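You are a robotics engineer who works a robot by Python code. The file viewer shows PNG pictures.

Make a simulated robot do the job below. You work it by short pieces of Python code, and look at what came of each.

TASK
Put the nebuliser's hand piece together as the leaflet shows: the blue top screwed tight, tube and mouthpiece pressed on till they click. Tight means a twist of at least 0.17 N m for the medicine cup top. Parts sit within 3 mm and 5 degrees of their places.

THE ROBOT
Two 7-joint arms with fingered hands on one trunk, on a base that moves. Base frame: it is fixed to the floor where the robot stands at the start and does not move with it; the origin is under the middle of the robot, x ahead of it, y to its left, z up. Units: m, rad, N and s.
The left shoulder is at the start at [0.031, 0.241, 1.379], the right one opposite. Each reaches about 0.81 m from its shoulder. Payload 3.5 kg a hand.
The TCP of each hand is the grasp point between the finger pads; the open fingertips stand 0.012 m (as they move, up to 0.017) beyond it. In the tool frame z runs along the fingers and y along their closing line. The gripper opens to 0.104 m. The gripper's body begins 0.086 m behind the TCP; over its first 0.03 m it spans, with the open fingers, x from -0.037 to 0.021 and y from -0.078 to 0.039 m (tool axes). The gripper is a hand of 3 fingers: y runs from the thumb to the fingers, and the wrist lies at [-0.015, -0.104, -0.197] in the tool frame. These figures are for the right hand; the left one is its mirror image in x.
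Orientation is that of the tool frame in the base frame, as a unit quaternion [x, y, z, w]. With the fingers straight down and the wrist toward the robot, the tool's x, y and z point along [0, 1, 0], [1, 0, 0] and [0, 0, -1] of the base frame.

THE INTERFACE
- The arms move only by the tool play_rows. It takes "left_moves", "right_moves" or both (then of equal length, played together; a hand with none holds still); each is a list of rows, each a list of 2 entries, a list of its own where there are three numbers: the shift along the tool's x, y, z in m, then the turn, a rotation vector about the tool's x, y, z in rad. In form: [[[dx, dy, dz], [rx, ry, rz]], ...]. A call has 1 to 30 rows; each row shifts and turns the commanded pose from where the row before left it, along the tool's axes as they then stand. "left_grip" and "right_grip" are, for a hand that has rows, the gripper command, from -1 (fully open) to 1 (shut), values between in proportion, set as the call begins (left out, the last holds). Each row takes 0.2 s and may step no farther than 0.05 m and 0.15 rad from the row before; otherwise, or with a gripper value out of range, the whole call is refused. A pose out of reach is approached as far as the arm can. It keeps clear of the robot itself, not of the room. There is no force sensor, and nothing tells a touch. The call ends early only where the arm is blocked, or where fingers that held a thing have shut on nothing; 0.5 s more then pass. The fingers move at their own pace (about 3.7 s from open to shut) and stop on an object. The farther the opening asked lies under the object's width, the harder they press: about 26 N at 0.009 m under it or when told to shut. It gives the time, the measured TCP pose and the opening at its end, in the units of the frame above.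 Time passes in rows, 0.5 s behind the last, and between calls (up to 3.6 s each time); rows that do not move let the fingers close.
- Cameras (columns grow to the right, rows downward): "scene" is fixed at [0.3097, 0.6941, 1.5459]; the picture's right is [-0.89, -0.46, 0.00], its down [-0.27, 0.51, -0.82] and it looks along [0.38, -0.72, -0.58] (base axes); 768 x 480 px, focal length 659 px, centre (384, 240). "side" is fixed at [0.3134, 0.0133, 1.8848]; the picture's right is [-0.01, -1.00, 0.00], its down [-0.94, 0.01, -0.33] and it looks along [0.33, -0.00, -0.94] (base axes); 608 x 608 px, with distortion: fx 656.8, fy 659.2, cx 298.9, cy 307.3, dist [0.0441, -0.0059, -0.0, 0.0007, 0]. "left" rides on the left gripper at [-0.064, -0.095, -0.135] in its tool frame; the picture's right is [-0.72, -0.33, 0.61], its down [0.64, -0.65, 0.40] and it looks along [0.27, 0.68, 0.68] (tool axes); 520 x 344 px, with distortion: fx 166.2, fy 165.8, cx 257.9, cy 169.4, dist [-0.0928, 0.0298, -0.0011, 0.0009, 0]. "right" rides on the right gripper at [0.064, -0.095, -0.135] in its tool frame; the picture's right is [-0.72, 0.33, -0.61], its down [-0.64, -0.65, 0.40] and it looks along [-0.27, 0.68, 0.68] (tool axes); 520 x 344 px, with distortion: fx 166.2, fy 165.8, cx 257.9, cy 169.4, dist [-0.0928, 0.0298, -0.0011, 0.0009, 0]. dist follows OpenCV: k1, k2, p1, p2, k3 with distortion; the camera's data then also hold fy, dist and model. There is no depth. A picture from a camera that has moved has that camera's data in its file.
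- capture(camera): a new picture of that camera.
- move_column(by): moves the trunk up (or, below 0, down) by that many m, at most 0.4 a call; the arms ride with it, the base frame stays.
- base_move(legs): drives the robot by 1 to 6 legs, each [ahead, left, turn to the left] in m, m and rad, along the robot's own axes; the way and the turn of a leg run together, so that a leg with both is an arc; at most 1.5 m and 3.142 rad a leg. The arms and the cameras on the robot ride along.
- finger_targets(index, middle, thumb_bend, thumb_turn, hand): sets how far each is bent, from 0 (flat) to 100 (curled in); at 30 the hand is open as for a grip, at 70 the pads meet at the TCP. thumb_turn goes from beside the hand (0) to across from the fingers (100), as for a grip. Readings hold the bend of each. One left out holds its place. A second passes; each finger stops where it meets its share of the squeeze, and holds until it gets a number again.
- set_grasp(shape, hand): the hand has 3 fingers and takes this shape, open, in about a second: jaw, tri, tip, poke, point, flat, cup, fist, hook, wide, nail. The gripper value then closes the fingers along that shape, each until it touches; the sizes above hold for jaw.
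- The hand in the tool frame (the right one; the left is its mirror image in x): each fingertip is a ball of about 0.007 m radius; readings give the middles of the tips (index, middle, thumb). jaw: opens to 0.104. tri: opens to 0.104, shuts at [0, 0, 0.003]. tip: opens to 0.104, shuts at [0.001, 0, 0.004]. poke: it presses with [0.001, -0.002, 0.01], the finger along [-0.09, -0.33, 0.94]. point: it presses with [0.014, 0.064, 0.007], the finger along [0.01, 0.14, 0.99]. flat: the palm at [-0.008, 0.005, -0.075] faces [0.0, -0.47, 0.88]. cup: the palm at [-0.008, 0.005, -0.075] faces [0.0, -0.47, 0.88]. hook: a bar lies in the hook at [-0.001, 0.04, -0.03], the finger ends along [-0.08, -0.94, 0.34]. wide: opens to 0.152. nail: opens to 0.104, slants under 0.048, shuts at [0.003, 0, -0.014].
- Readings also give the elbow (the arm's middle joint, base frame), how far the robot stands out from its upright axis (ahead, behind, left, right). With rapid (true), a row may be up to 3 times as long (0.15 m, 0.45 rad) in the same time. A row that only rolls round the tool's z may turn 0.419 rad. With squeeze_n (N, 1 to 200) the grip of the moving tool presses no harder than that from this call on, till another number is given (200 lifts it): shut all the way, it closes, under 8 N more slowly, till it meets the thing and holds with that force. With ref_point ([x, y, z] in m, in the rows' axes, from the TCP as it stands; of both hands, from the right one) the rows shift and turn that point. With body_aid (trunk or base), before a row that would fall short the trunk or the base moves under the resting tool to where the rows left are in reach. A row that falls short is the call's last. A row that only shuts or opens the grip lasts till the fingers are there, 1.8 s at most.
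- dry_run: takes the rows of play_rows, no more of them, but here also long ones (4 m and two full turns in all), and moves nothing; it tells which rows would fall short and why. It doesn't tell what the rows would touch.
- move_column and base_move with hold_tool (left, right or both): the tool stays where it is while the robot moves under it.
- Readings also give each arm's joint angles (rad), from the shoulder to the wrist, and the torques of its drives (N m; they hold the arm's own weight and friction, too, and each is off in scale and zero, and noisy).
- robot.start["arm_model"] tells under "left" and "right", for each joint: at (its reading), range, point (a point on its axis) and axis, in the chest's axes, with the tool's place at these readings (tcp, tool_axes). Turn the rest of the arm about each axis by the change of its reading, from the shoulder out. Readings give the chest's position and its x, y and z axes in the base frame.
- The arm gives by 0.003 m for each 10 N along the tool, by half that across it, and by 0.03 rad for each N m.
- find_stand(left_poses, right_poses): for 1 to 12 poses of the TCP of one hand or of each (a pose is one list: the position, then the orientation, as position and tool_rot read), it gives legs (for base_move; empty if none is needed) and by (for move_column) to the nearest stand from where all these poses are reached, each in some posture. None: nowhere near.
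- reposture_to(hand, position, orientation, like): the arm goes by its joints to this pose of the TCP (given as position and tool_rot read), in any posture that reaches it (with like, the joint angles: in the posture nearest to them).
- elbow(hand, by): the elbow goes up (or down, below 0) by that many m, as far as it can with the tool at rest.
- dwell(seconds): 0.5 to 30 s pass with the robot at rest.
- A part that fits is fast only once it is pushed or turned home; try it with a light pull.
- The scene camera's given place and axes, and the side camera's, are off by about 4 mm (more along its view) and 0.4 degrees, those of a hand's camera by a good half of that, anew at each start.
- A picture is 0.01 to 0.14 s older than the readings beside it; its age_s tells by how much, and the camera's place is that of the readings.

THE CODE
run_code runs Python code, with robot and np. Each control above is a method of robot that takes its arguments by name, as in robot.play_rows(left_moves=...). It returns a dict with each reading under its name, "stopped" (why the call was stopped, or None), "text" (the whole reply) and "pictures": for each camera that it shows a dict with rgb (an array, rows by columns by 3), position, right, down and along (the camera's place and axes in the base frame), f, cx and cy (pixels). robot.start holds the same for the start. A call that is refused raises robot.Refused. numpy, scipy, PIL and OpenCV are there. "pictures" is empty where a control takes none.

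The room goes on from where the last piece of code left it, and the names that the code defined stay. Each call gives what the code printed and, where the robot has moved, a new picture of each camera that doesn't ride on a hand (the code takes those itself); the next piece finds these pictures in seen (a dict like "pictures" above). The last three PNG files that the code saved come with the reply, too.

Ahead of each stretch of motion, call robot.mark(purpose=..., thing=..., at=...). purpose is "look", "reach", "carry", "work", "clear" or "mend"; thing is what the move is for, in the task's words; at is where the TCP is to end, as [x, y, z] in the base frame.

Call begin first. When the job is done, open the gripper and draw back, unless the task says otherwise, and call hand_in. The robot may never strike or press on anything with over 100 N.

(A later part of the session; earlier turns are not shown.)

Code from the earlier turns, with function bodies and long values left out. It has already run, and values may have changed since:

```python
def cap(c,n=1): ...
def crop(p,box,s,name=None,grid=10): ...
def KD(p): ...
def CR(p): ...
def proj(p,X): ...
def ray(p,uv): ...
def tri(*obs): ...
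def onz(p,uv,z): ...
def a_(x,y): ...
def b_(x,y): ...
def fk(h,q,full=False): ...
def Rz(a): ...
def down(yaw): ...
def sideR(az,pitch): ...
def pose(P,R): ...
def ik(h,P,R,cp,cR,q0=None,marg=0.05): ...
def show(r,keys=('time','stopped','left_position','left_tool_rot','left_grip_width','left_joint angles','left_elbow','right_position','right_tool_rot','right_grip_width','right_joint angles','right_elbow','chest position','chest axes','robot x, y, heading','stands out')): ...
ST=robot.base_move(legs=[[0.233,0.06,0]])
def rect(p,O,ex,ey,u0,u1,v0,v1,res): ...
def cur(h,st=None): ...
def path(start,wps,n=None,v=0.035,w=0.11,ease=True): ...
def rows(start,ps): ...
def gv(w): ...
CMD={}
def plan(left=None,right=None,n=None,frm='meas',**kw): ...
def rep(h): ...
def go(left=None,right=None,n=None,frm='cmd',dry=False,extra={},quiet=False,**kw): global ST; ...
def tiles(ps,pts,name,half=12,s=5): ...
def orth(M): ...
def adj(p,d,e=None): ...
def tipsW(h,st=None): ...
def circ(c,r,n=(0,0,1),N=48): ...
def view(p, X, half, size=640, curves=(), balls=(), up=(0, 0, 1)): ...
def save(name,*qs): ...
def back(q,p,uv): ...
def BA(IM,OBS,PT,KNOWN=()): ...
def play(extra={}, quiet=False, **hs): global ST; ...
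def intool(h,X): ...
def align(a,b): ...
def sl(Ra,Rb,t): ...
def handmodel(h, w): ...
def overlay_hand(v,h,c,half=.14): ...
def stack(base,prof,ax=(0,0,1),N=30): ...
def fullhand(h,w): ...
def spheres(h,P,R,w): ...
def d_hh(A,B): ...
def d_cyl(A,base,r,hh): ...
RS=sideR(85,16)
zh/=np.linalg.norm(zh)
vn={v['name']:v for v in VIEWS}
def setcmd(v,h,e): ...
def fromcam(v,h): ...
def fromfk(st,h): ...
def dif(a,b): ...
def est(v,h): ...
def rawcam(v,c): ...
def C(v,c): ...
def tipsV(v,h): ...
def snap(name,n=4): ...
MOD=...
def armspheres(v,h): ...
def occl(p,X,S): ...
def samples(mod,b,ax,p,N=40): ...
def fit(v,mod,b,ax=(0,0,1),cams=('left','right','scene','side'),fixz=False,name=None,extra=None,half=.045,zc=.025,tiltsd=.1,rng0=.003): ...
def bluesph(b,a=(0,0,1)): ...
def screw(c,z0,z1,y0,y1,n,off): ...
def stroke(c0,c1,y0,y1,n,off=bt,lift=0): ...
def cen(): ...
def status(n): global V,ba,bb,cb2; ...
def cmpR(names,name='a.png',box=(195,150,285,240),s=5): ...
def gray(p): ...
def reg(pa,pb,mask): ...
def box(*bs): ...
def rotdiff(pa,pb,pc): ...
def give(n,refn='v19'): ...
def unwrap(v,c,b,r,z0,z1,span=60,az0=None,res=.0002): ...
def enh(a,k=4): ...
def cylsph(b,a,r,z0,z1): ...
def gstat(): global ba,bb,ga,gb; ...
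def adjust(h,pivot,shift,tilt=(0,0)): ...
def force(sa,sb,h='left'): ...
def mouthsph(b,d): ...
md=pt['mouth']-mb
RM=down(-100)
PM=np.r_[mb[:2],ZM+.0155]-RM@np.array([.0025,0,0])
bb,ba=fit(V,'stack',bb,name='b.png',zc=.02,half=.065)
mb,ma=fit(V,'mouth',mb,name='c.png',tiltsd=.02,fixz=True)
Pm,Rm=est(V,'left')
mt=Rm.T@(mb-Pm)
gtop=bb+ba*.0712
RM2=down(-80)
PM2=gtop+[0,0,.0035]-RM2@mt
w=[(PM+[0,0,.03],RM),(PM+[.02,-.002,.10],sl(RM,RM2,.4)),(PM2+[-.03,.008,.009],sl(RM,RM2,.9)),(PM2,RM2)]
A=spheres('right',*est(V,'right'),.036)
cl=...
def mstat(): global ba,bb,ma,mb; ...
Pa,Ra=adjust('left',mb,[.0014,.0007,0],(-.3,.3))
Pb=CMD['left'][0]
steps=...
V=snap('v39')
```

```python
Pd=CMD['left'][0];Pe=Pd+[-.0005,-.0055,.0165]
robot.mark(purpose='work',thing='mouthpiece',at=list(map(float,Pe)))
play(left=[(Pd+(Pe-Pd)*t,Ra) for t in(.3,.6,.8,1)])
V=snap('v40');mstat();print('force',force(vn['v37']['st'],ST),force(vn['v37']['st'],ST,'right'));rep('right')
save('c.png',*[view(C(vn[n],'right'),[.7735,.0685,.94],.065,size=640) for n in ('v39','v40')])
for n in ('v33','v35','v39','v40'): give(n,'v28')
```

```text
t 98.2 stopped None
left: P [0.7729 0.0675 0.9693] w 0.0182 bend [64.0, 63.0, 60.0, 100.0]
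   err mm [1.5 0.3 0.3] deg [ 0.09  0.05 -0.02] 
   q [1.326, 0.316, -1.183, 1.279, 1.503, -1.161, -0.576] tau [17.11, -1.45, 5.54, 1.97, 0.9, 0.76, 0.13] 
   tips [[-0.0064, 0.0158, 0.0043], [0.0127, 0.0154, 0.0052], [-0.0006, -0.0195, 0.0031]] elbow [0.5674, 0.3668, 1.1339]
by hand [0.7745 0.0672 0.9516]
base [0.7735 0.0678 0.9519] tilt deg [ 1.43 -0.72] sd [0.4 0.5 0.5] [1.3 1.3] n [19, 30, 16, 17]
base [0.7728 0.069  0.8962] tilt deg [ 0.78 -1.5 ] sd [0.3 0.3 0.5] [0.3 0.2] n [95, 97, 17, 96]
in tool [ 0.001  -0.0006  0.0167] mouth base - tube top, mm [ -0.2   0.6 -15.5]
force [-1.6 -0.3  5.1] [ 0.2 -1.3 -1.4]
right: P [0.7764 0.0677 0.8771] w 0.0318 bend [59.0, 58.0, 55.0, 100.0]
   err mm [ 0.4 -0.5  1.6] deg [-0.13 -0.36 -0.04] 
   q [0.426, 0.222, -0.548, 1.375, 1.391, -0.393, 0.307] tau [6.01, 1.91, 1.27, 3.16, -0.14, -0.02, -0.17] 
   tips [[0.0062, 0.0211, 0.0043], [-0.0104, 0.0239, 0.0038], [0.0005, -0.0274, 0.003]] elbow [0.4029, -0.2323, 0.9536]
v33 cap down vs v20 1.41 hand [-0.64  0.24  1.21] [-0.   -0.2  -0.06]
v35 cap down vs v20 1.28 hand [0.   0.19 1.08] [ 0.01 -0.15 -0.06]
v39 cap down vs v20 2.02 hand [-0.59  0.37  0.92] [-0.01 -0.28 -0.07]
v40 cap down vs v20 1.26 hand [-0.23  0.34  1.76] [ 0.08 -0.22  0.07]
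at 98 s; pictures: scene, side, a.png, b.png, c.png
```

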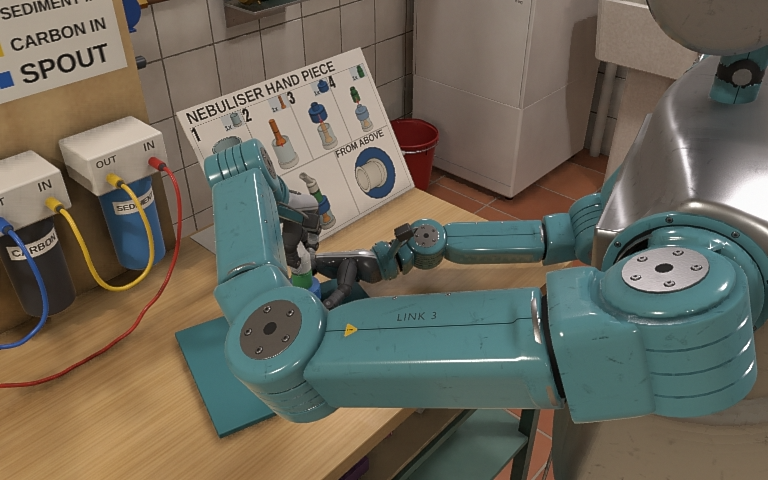

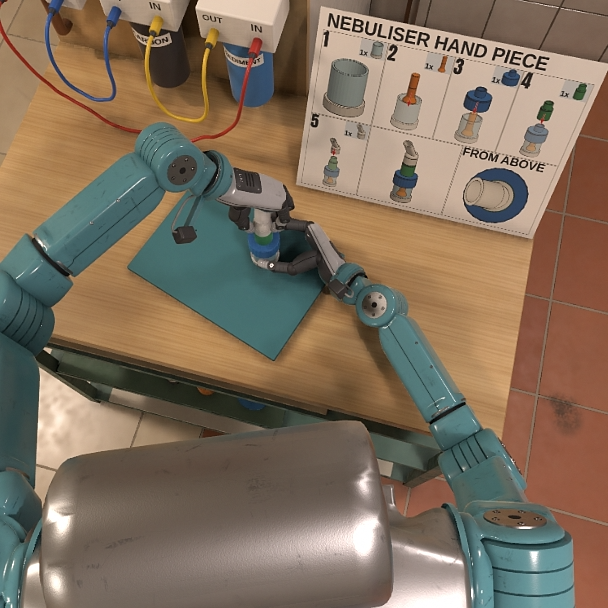

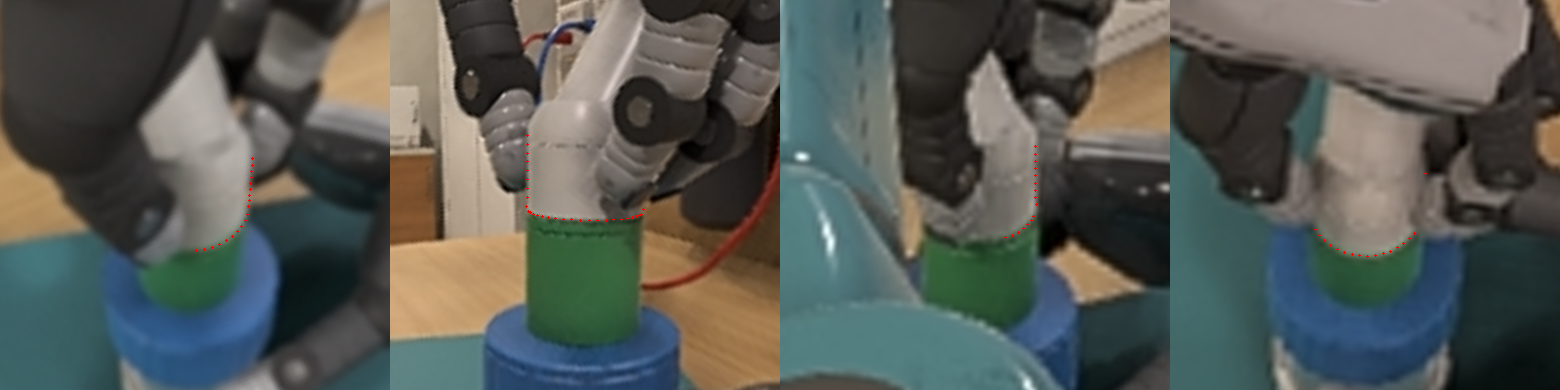

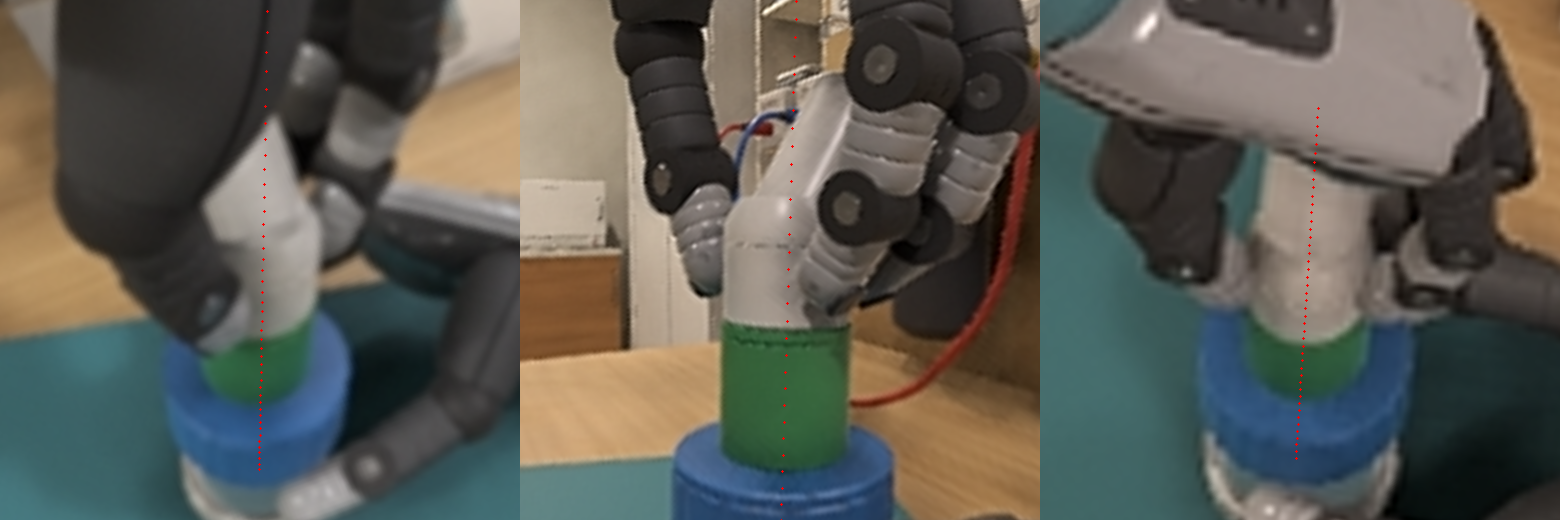

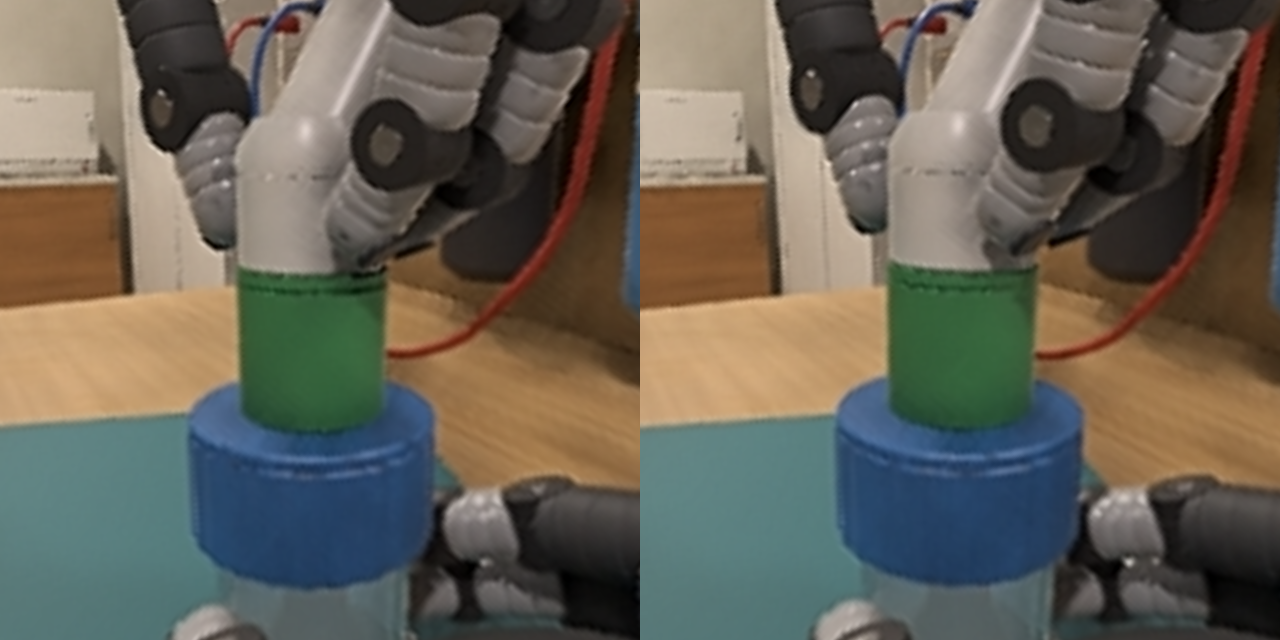

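```python
Pn=Pe+[-.0006,.0015,-.0055]
mb=np.array([.7728,.0688,.951]);MS=mouthsph(mb,Rz(np.radians(20))@md)
PE=np.array([.63,.30,1.03]);RE=down(-40)
w=[(Pn+[.001,-.005,.04],Ra),(Pn+[-.03,-.008,.08],Ra),(Pn+[-.09,.06,.09],sl(Ra,RE,.35)),(PE,RE)]
cl=[]
for P_,R_ in path((Pn,Ra),w,n=45):
    B=spheres('left',P_,R_,.054);cl.append([d_hh(A,B),d_hh(B,MS),d_cyl(B,mb,.015,.025)])
print(np.min(cl,0))
pl=path((Pn,Ra),w,n=13)
t=robot.dry_run(left_moves=rows(CMD['left'],[(Pn,Ra)]+pl))['text'];print(t)
assert np.min(cl)>.006 and 'every row' in t
robot.mark(purpose='clear',thing='mouthpiece',at=list(map(float,PE)))
PS2=CMD['right'][0]+[0,0,-.001]
play(left=[(Pn,Ra)]*4,right=[(PS2,RS)]*4,extra=dict(left_grip=gv(.062)))
assert ST['left_grip_width']>.044
play(left=pl)
V=snap('v41')
MOD['all']=[('c',.0005,.0255,'near'),('s',.001,.025,.0257),('c',.0262,.0148,'near'),('s',.028,.073,.015),('c',.0558,.0148,'near'),('s',-.025,-.012,.0207),('c',-.0395,.024,'near')]
bb,ba=fit(V,'all',bb,name='b.png',zc=.035,half=.085)
```

```text
[0.0464 0.0097 0.0079]
every row is in reach
left fingertips at the last pose, as now bent (base frame): [[0.64, 0.285, 1.027], [0.651, 0.299, 1.026], [0.616, 0.312, 1.028]]
t 99.6 stopped None
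left: P [0.7713 0.0695 0.9655] w 0.0604 bend [47.0, 46.0, 47.0, 100.0]
   err mm [0.5 0.8 2. ] deg [-0.02  0.04 -0.02] 
   q [1.318, 0.319, -1.183, 1.279, 1.501, -1.155, -0.583] tau [14.66, 0.09, 4.06, 1.31, 0.29, 0.54, 0.02] 
   tips [[-0.0061, 0.0365, 0.004], [0.0105, 0.0382, 0.0037], [0.0001, -0.0386, 0.0026]] elbow [0.5689, 0.3666, 1.1353]
right: P [0.7762 0.0672 0.8761] w 0.0314 bend [59.0, 58.0, 55.0, 100.0]
   err mm [ 0.2 -1.   1.6] deg [-0.01 -0.25 -0.06] 
   q [0.424, 0.222, -0.546, 1.368, 1.4, -0.393, 0.298] tau [5.84, 1.55, 1.02, 4.35, -0.15, -0.03, -0.11] 
   tips [[0.0062, 0.0211, 0.0043], [-0.0104, 0.0239, 0.0038], [0.0005, -0.0274, 0.003]] elbow [0.4034, -0.2317, 0.9515]
t 102.7 stopped None
left: P [0.6307 0.2997 1.0343] w 0.0615 bend [46.0, 46.0, 46.0, 100.0]
   err mm [ 0.7 -0.3  4.3] deg [-0.41  0.06  0.05] 
   q [1.203, 1.347, -1.035, 2.328, 1.372, -1.063, 0.29] tau [7.79, 3.84, 3.98, -0.06, -0.13, 0.57, 0.06] 
   tips [[-0.0053, 0.0379, 0.0043], [0.0105, 0.0382, 0.0037], [0.0001, -0.0386, 0.0026]] elbow [0.3745, 0.5891, 1.1973]
base [0.7716 0.0677 0.8957] tilt deg [ 0.7  -0.16] sd [0.4 0.3 0.4] [0.2 0.2] n [132, 130, 0, 141]
at 103 s; pictures: scene, side, b.png
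```

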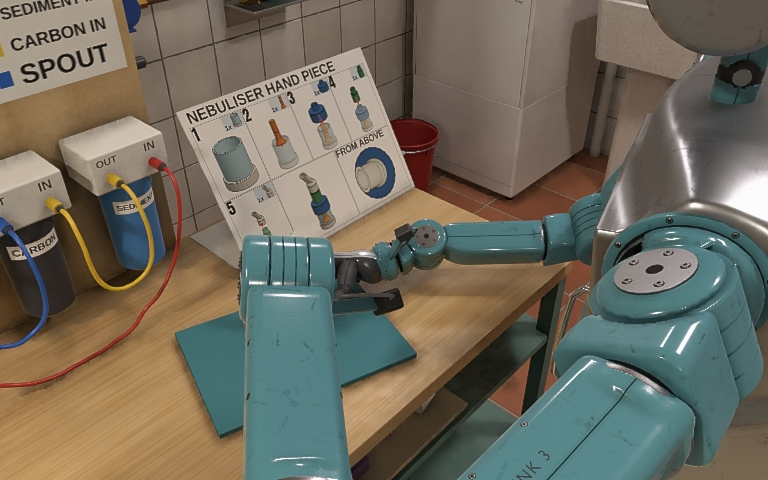

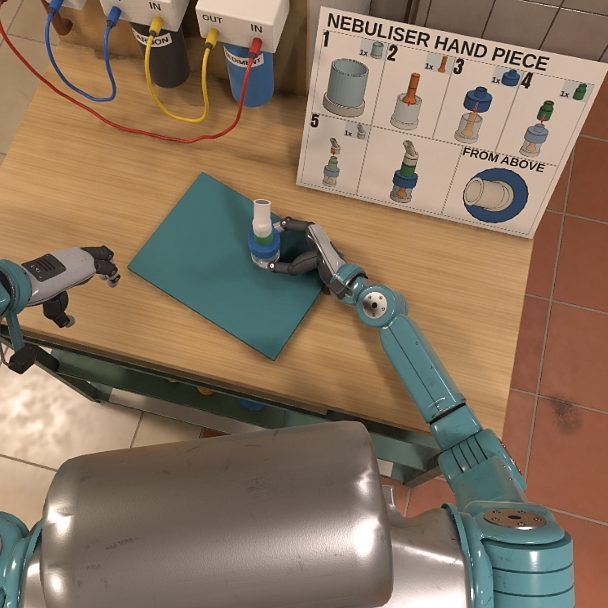

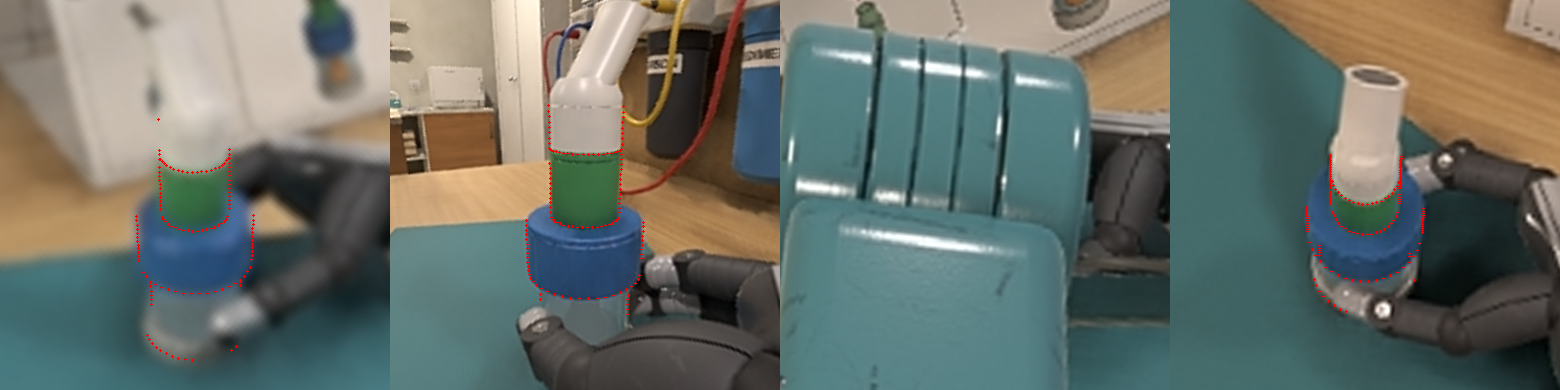

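```python
P0=CMD['right'][0];PR=P0-zh*.12+[-.04,0,.07]
w=[(P0-zh*.05+[0,0,.008],RS),(PR,sideR(75,24))]
pl=path(CMD['right'],w,n=8)
t=robot.dry_run(right_moves=rows(CMD['right'],pl))['text'];print(t)
robot.mark(purpose='clear',thing='medicine cup',at=list(map(float,PR)))
play(right=[CMD['right']],extra=dict(right_grip=gv(.075)))
assert ST['right_grip_width']>.064 and 'every row' in t
play(right=pl,extra=dict(right_grip=-1))
V=snap('v42',8)
bb,ba=fit(V,'all',bb,cams=('left','right','side'))
save('b.png',*[view(C(V,c),bb+[0,0,.035],.09,size=520) for c in ('left','right','side')])
cams=('left','right','side')
for k,m,z in (('cup',[('s',.016,.034,.0207),('c',.002,.024,'near'),('s',.003,.011,.024)],-.042),('blue',[('c',.0005,.0255,'near'),('s',.001,.025,.0257)],0),('green',[('c',.001,.0148,'near'),('s',.002,.029,.015)],.0255),('mouth',MOD['mouth'],.055)):
    print(k,end=' ');fit(V,m,bb+[0,0,z],cams=cams,tiltsd=.03)
save('a.png',view(C(V,'right'),bb+[0,0,.035],.09,size=1000))
```

```text
every row is in reach
right fingertips at the last pose, as now bent (base frame): [[0.747, -0.052, 0.949], [0.748, -0.06, 0.933], [0.699, -0.042, 0.943]]
t 104.1 stopped None
right: P [0.7759 0.0675 0.8746] w 0.0767 bend [41.0, 41.0, 41.0, 99.0]
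   err mm [-0.1 -0.7  0.1] deg [-0.12 -0.13 -0.08] 
   q [0.424, 0.222, -0.548, 1.37, 1.395, -0.393, 0.305] tau [7.98, -0.55, 1.49, 6.03, 0.18, 0.2, -0.1] 
   tips [[0.0067, 0.0442, 0.0033], [-0.0109, 0.0438, 0.0028], [0.0, -0.0465, 0.0027]] elbow [0.4036, -0.2362, 0.9512]
t 106.1 stopped None
right: P [ 0.7266 -0.0526  0.9451] w 0.0947 bend [32.0, 30.0, 35.0, 97.0]
   err mm [ 1.1 -1.3  0.6] deg [-0.23  0.01 -0.04] 
   q [0.133, 0.435, -0.251, 2.005, 0.759, -0.679, 0.993] tau [5.32, 3.8, 1.79, 5.29, 0.09, 0.69, -0.12] 
   tips [[0.0062, 0.0574, 0.004], [-0.0113, 0.0593, 0.004], [-0.0007, -0.0602, 0.0014]] elbow [0.3221, -0.3011, 0.9487]
base [0.7724 0.0677 0.8947] tilt deg [-0.01  0.63] sd [0.4 0.3 0.5] [0.2 0.2] n [142, 146, 150]
cup base [0.7727 0.0682 0.8497] tilt deg [ 0.4  -0.34] sd [0.6 0.4 0.7] [1.1 0.9] n [30, 43, 35]
blue base [0.7725 0.0684 0.8941] tilt deg [-0.44 -0.3 ] sd [0.5 0.4 0.6] [1.1 0.9] n [44, 43, 44]
green base [0.7724 0.0681 0.9199] tilt deg [0.03 0.17] sd [0.5 0.4 0.5] [1.1 0.8] n [45, 46, 43]
mouth base [0.7721 0.0682 0.95  ] tilt deg [-0.42  0.19] sd [0.5 0.4 0.5] [1.3 1.1] n [28, 38, 38]
at 122 s; pictures: scene, side, b.png, a.png
```

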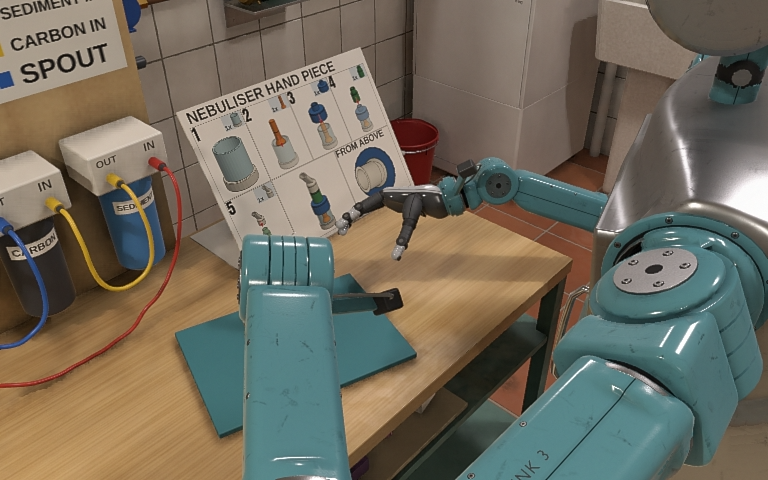

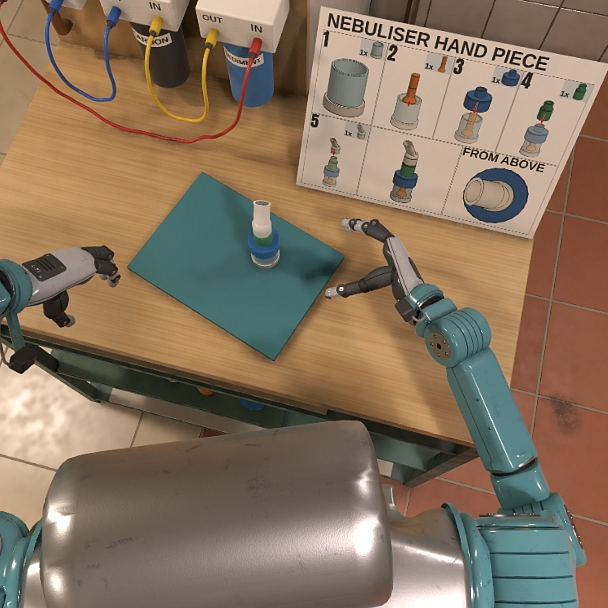

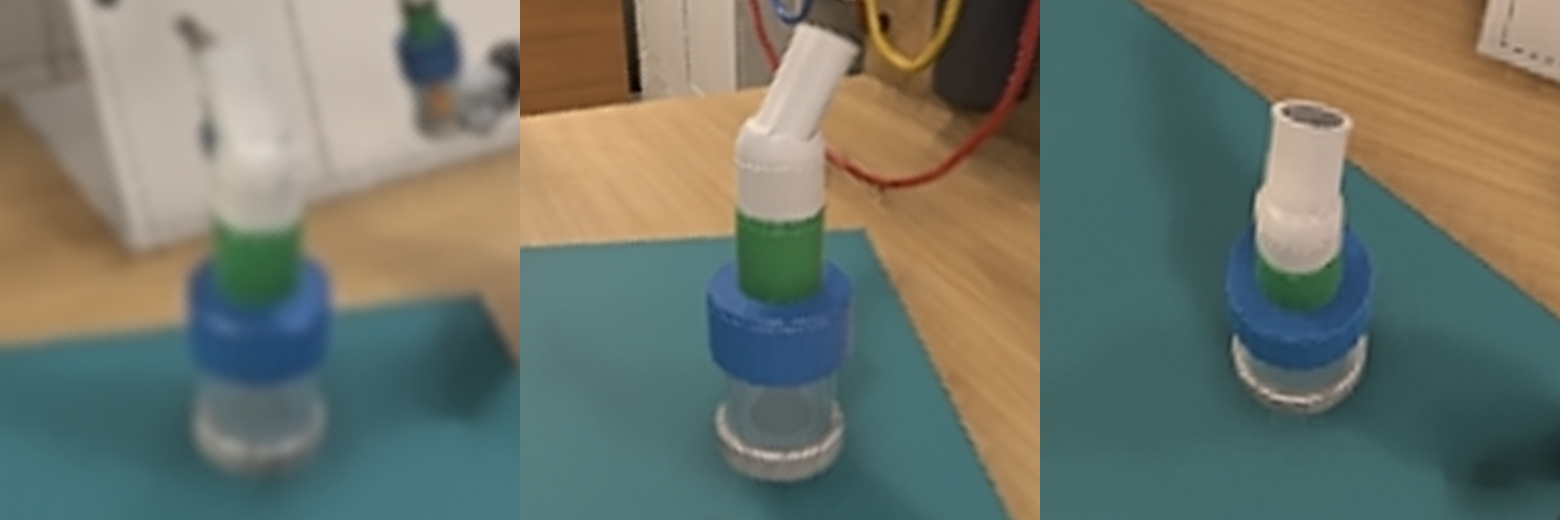

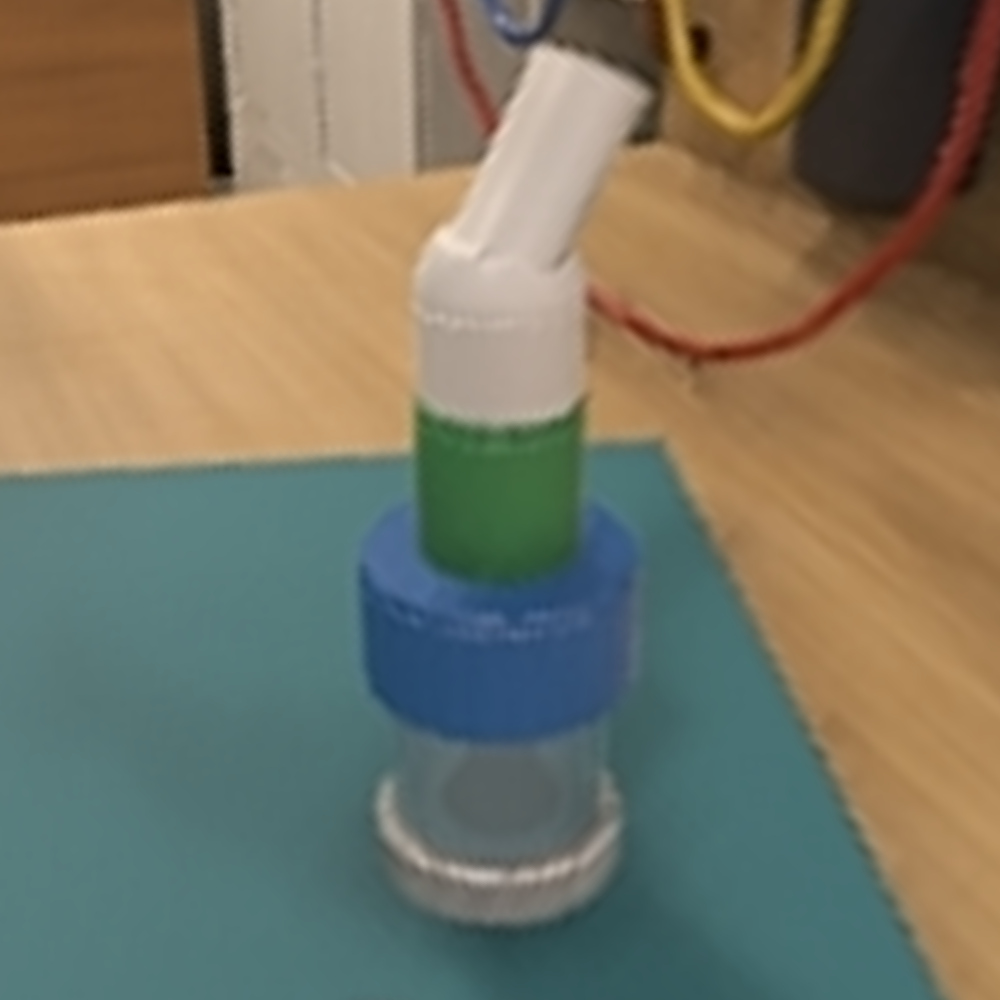

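Request:
hand_in()

```text
Handed in.
```

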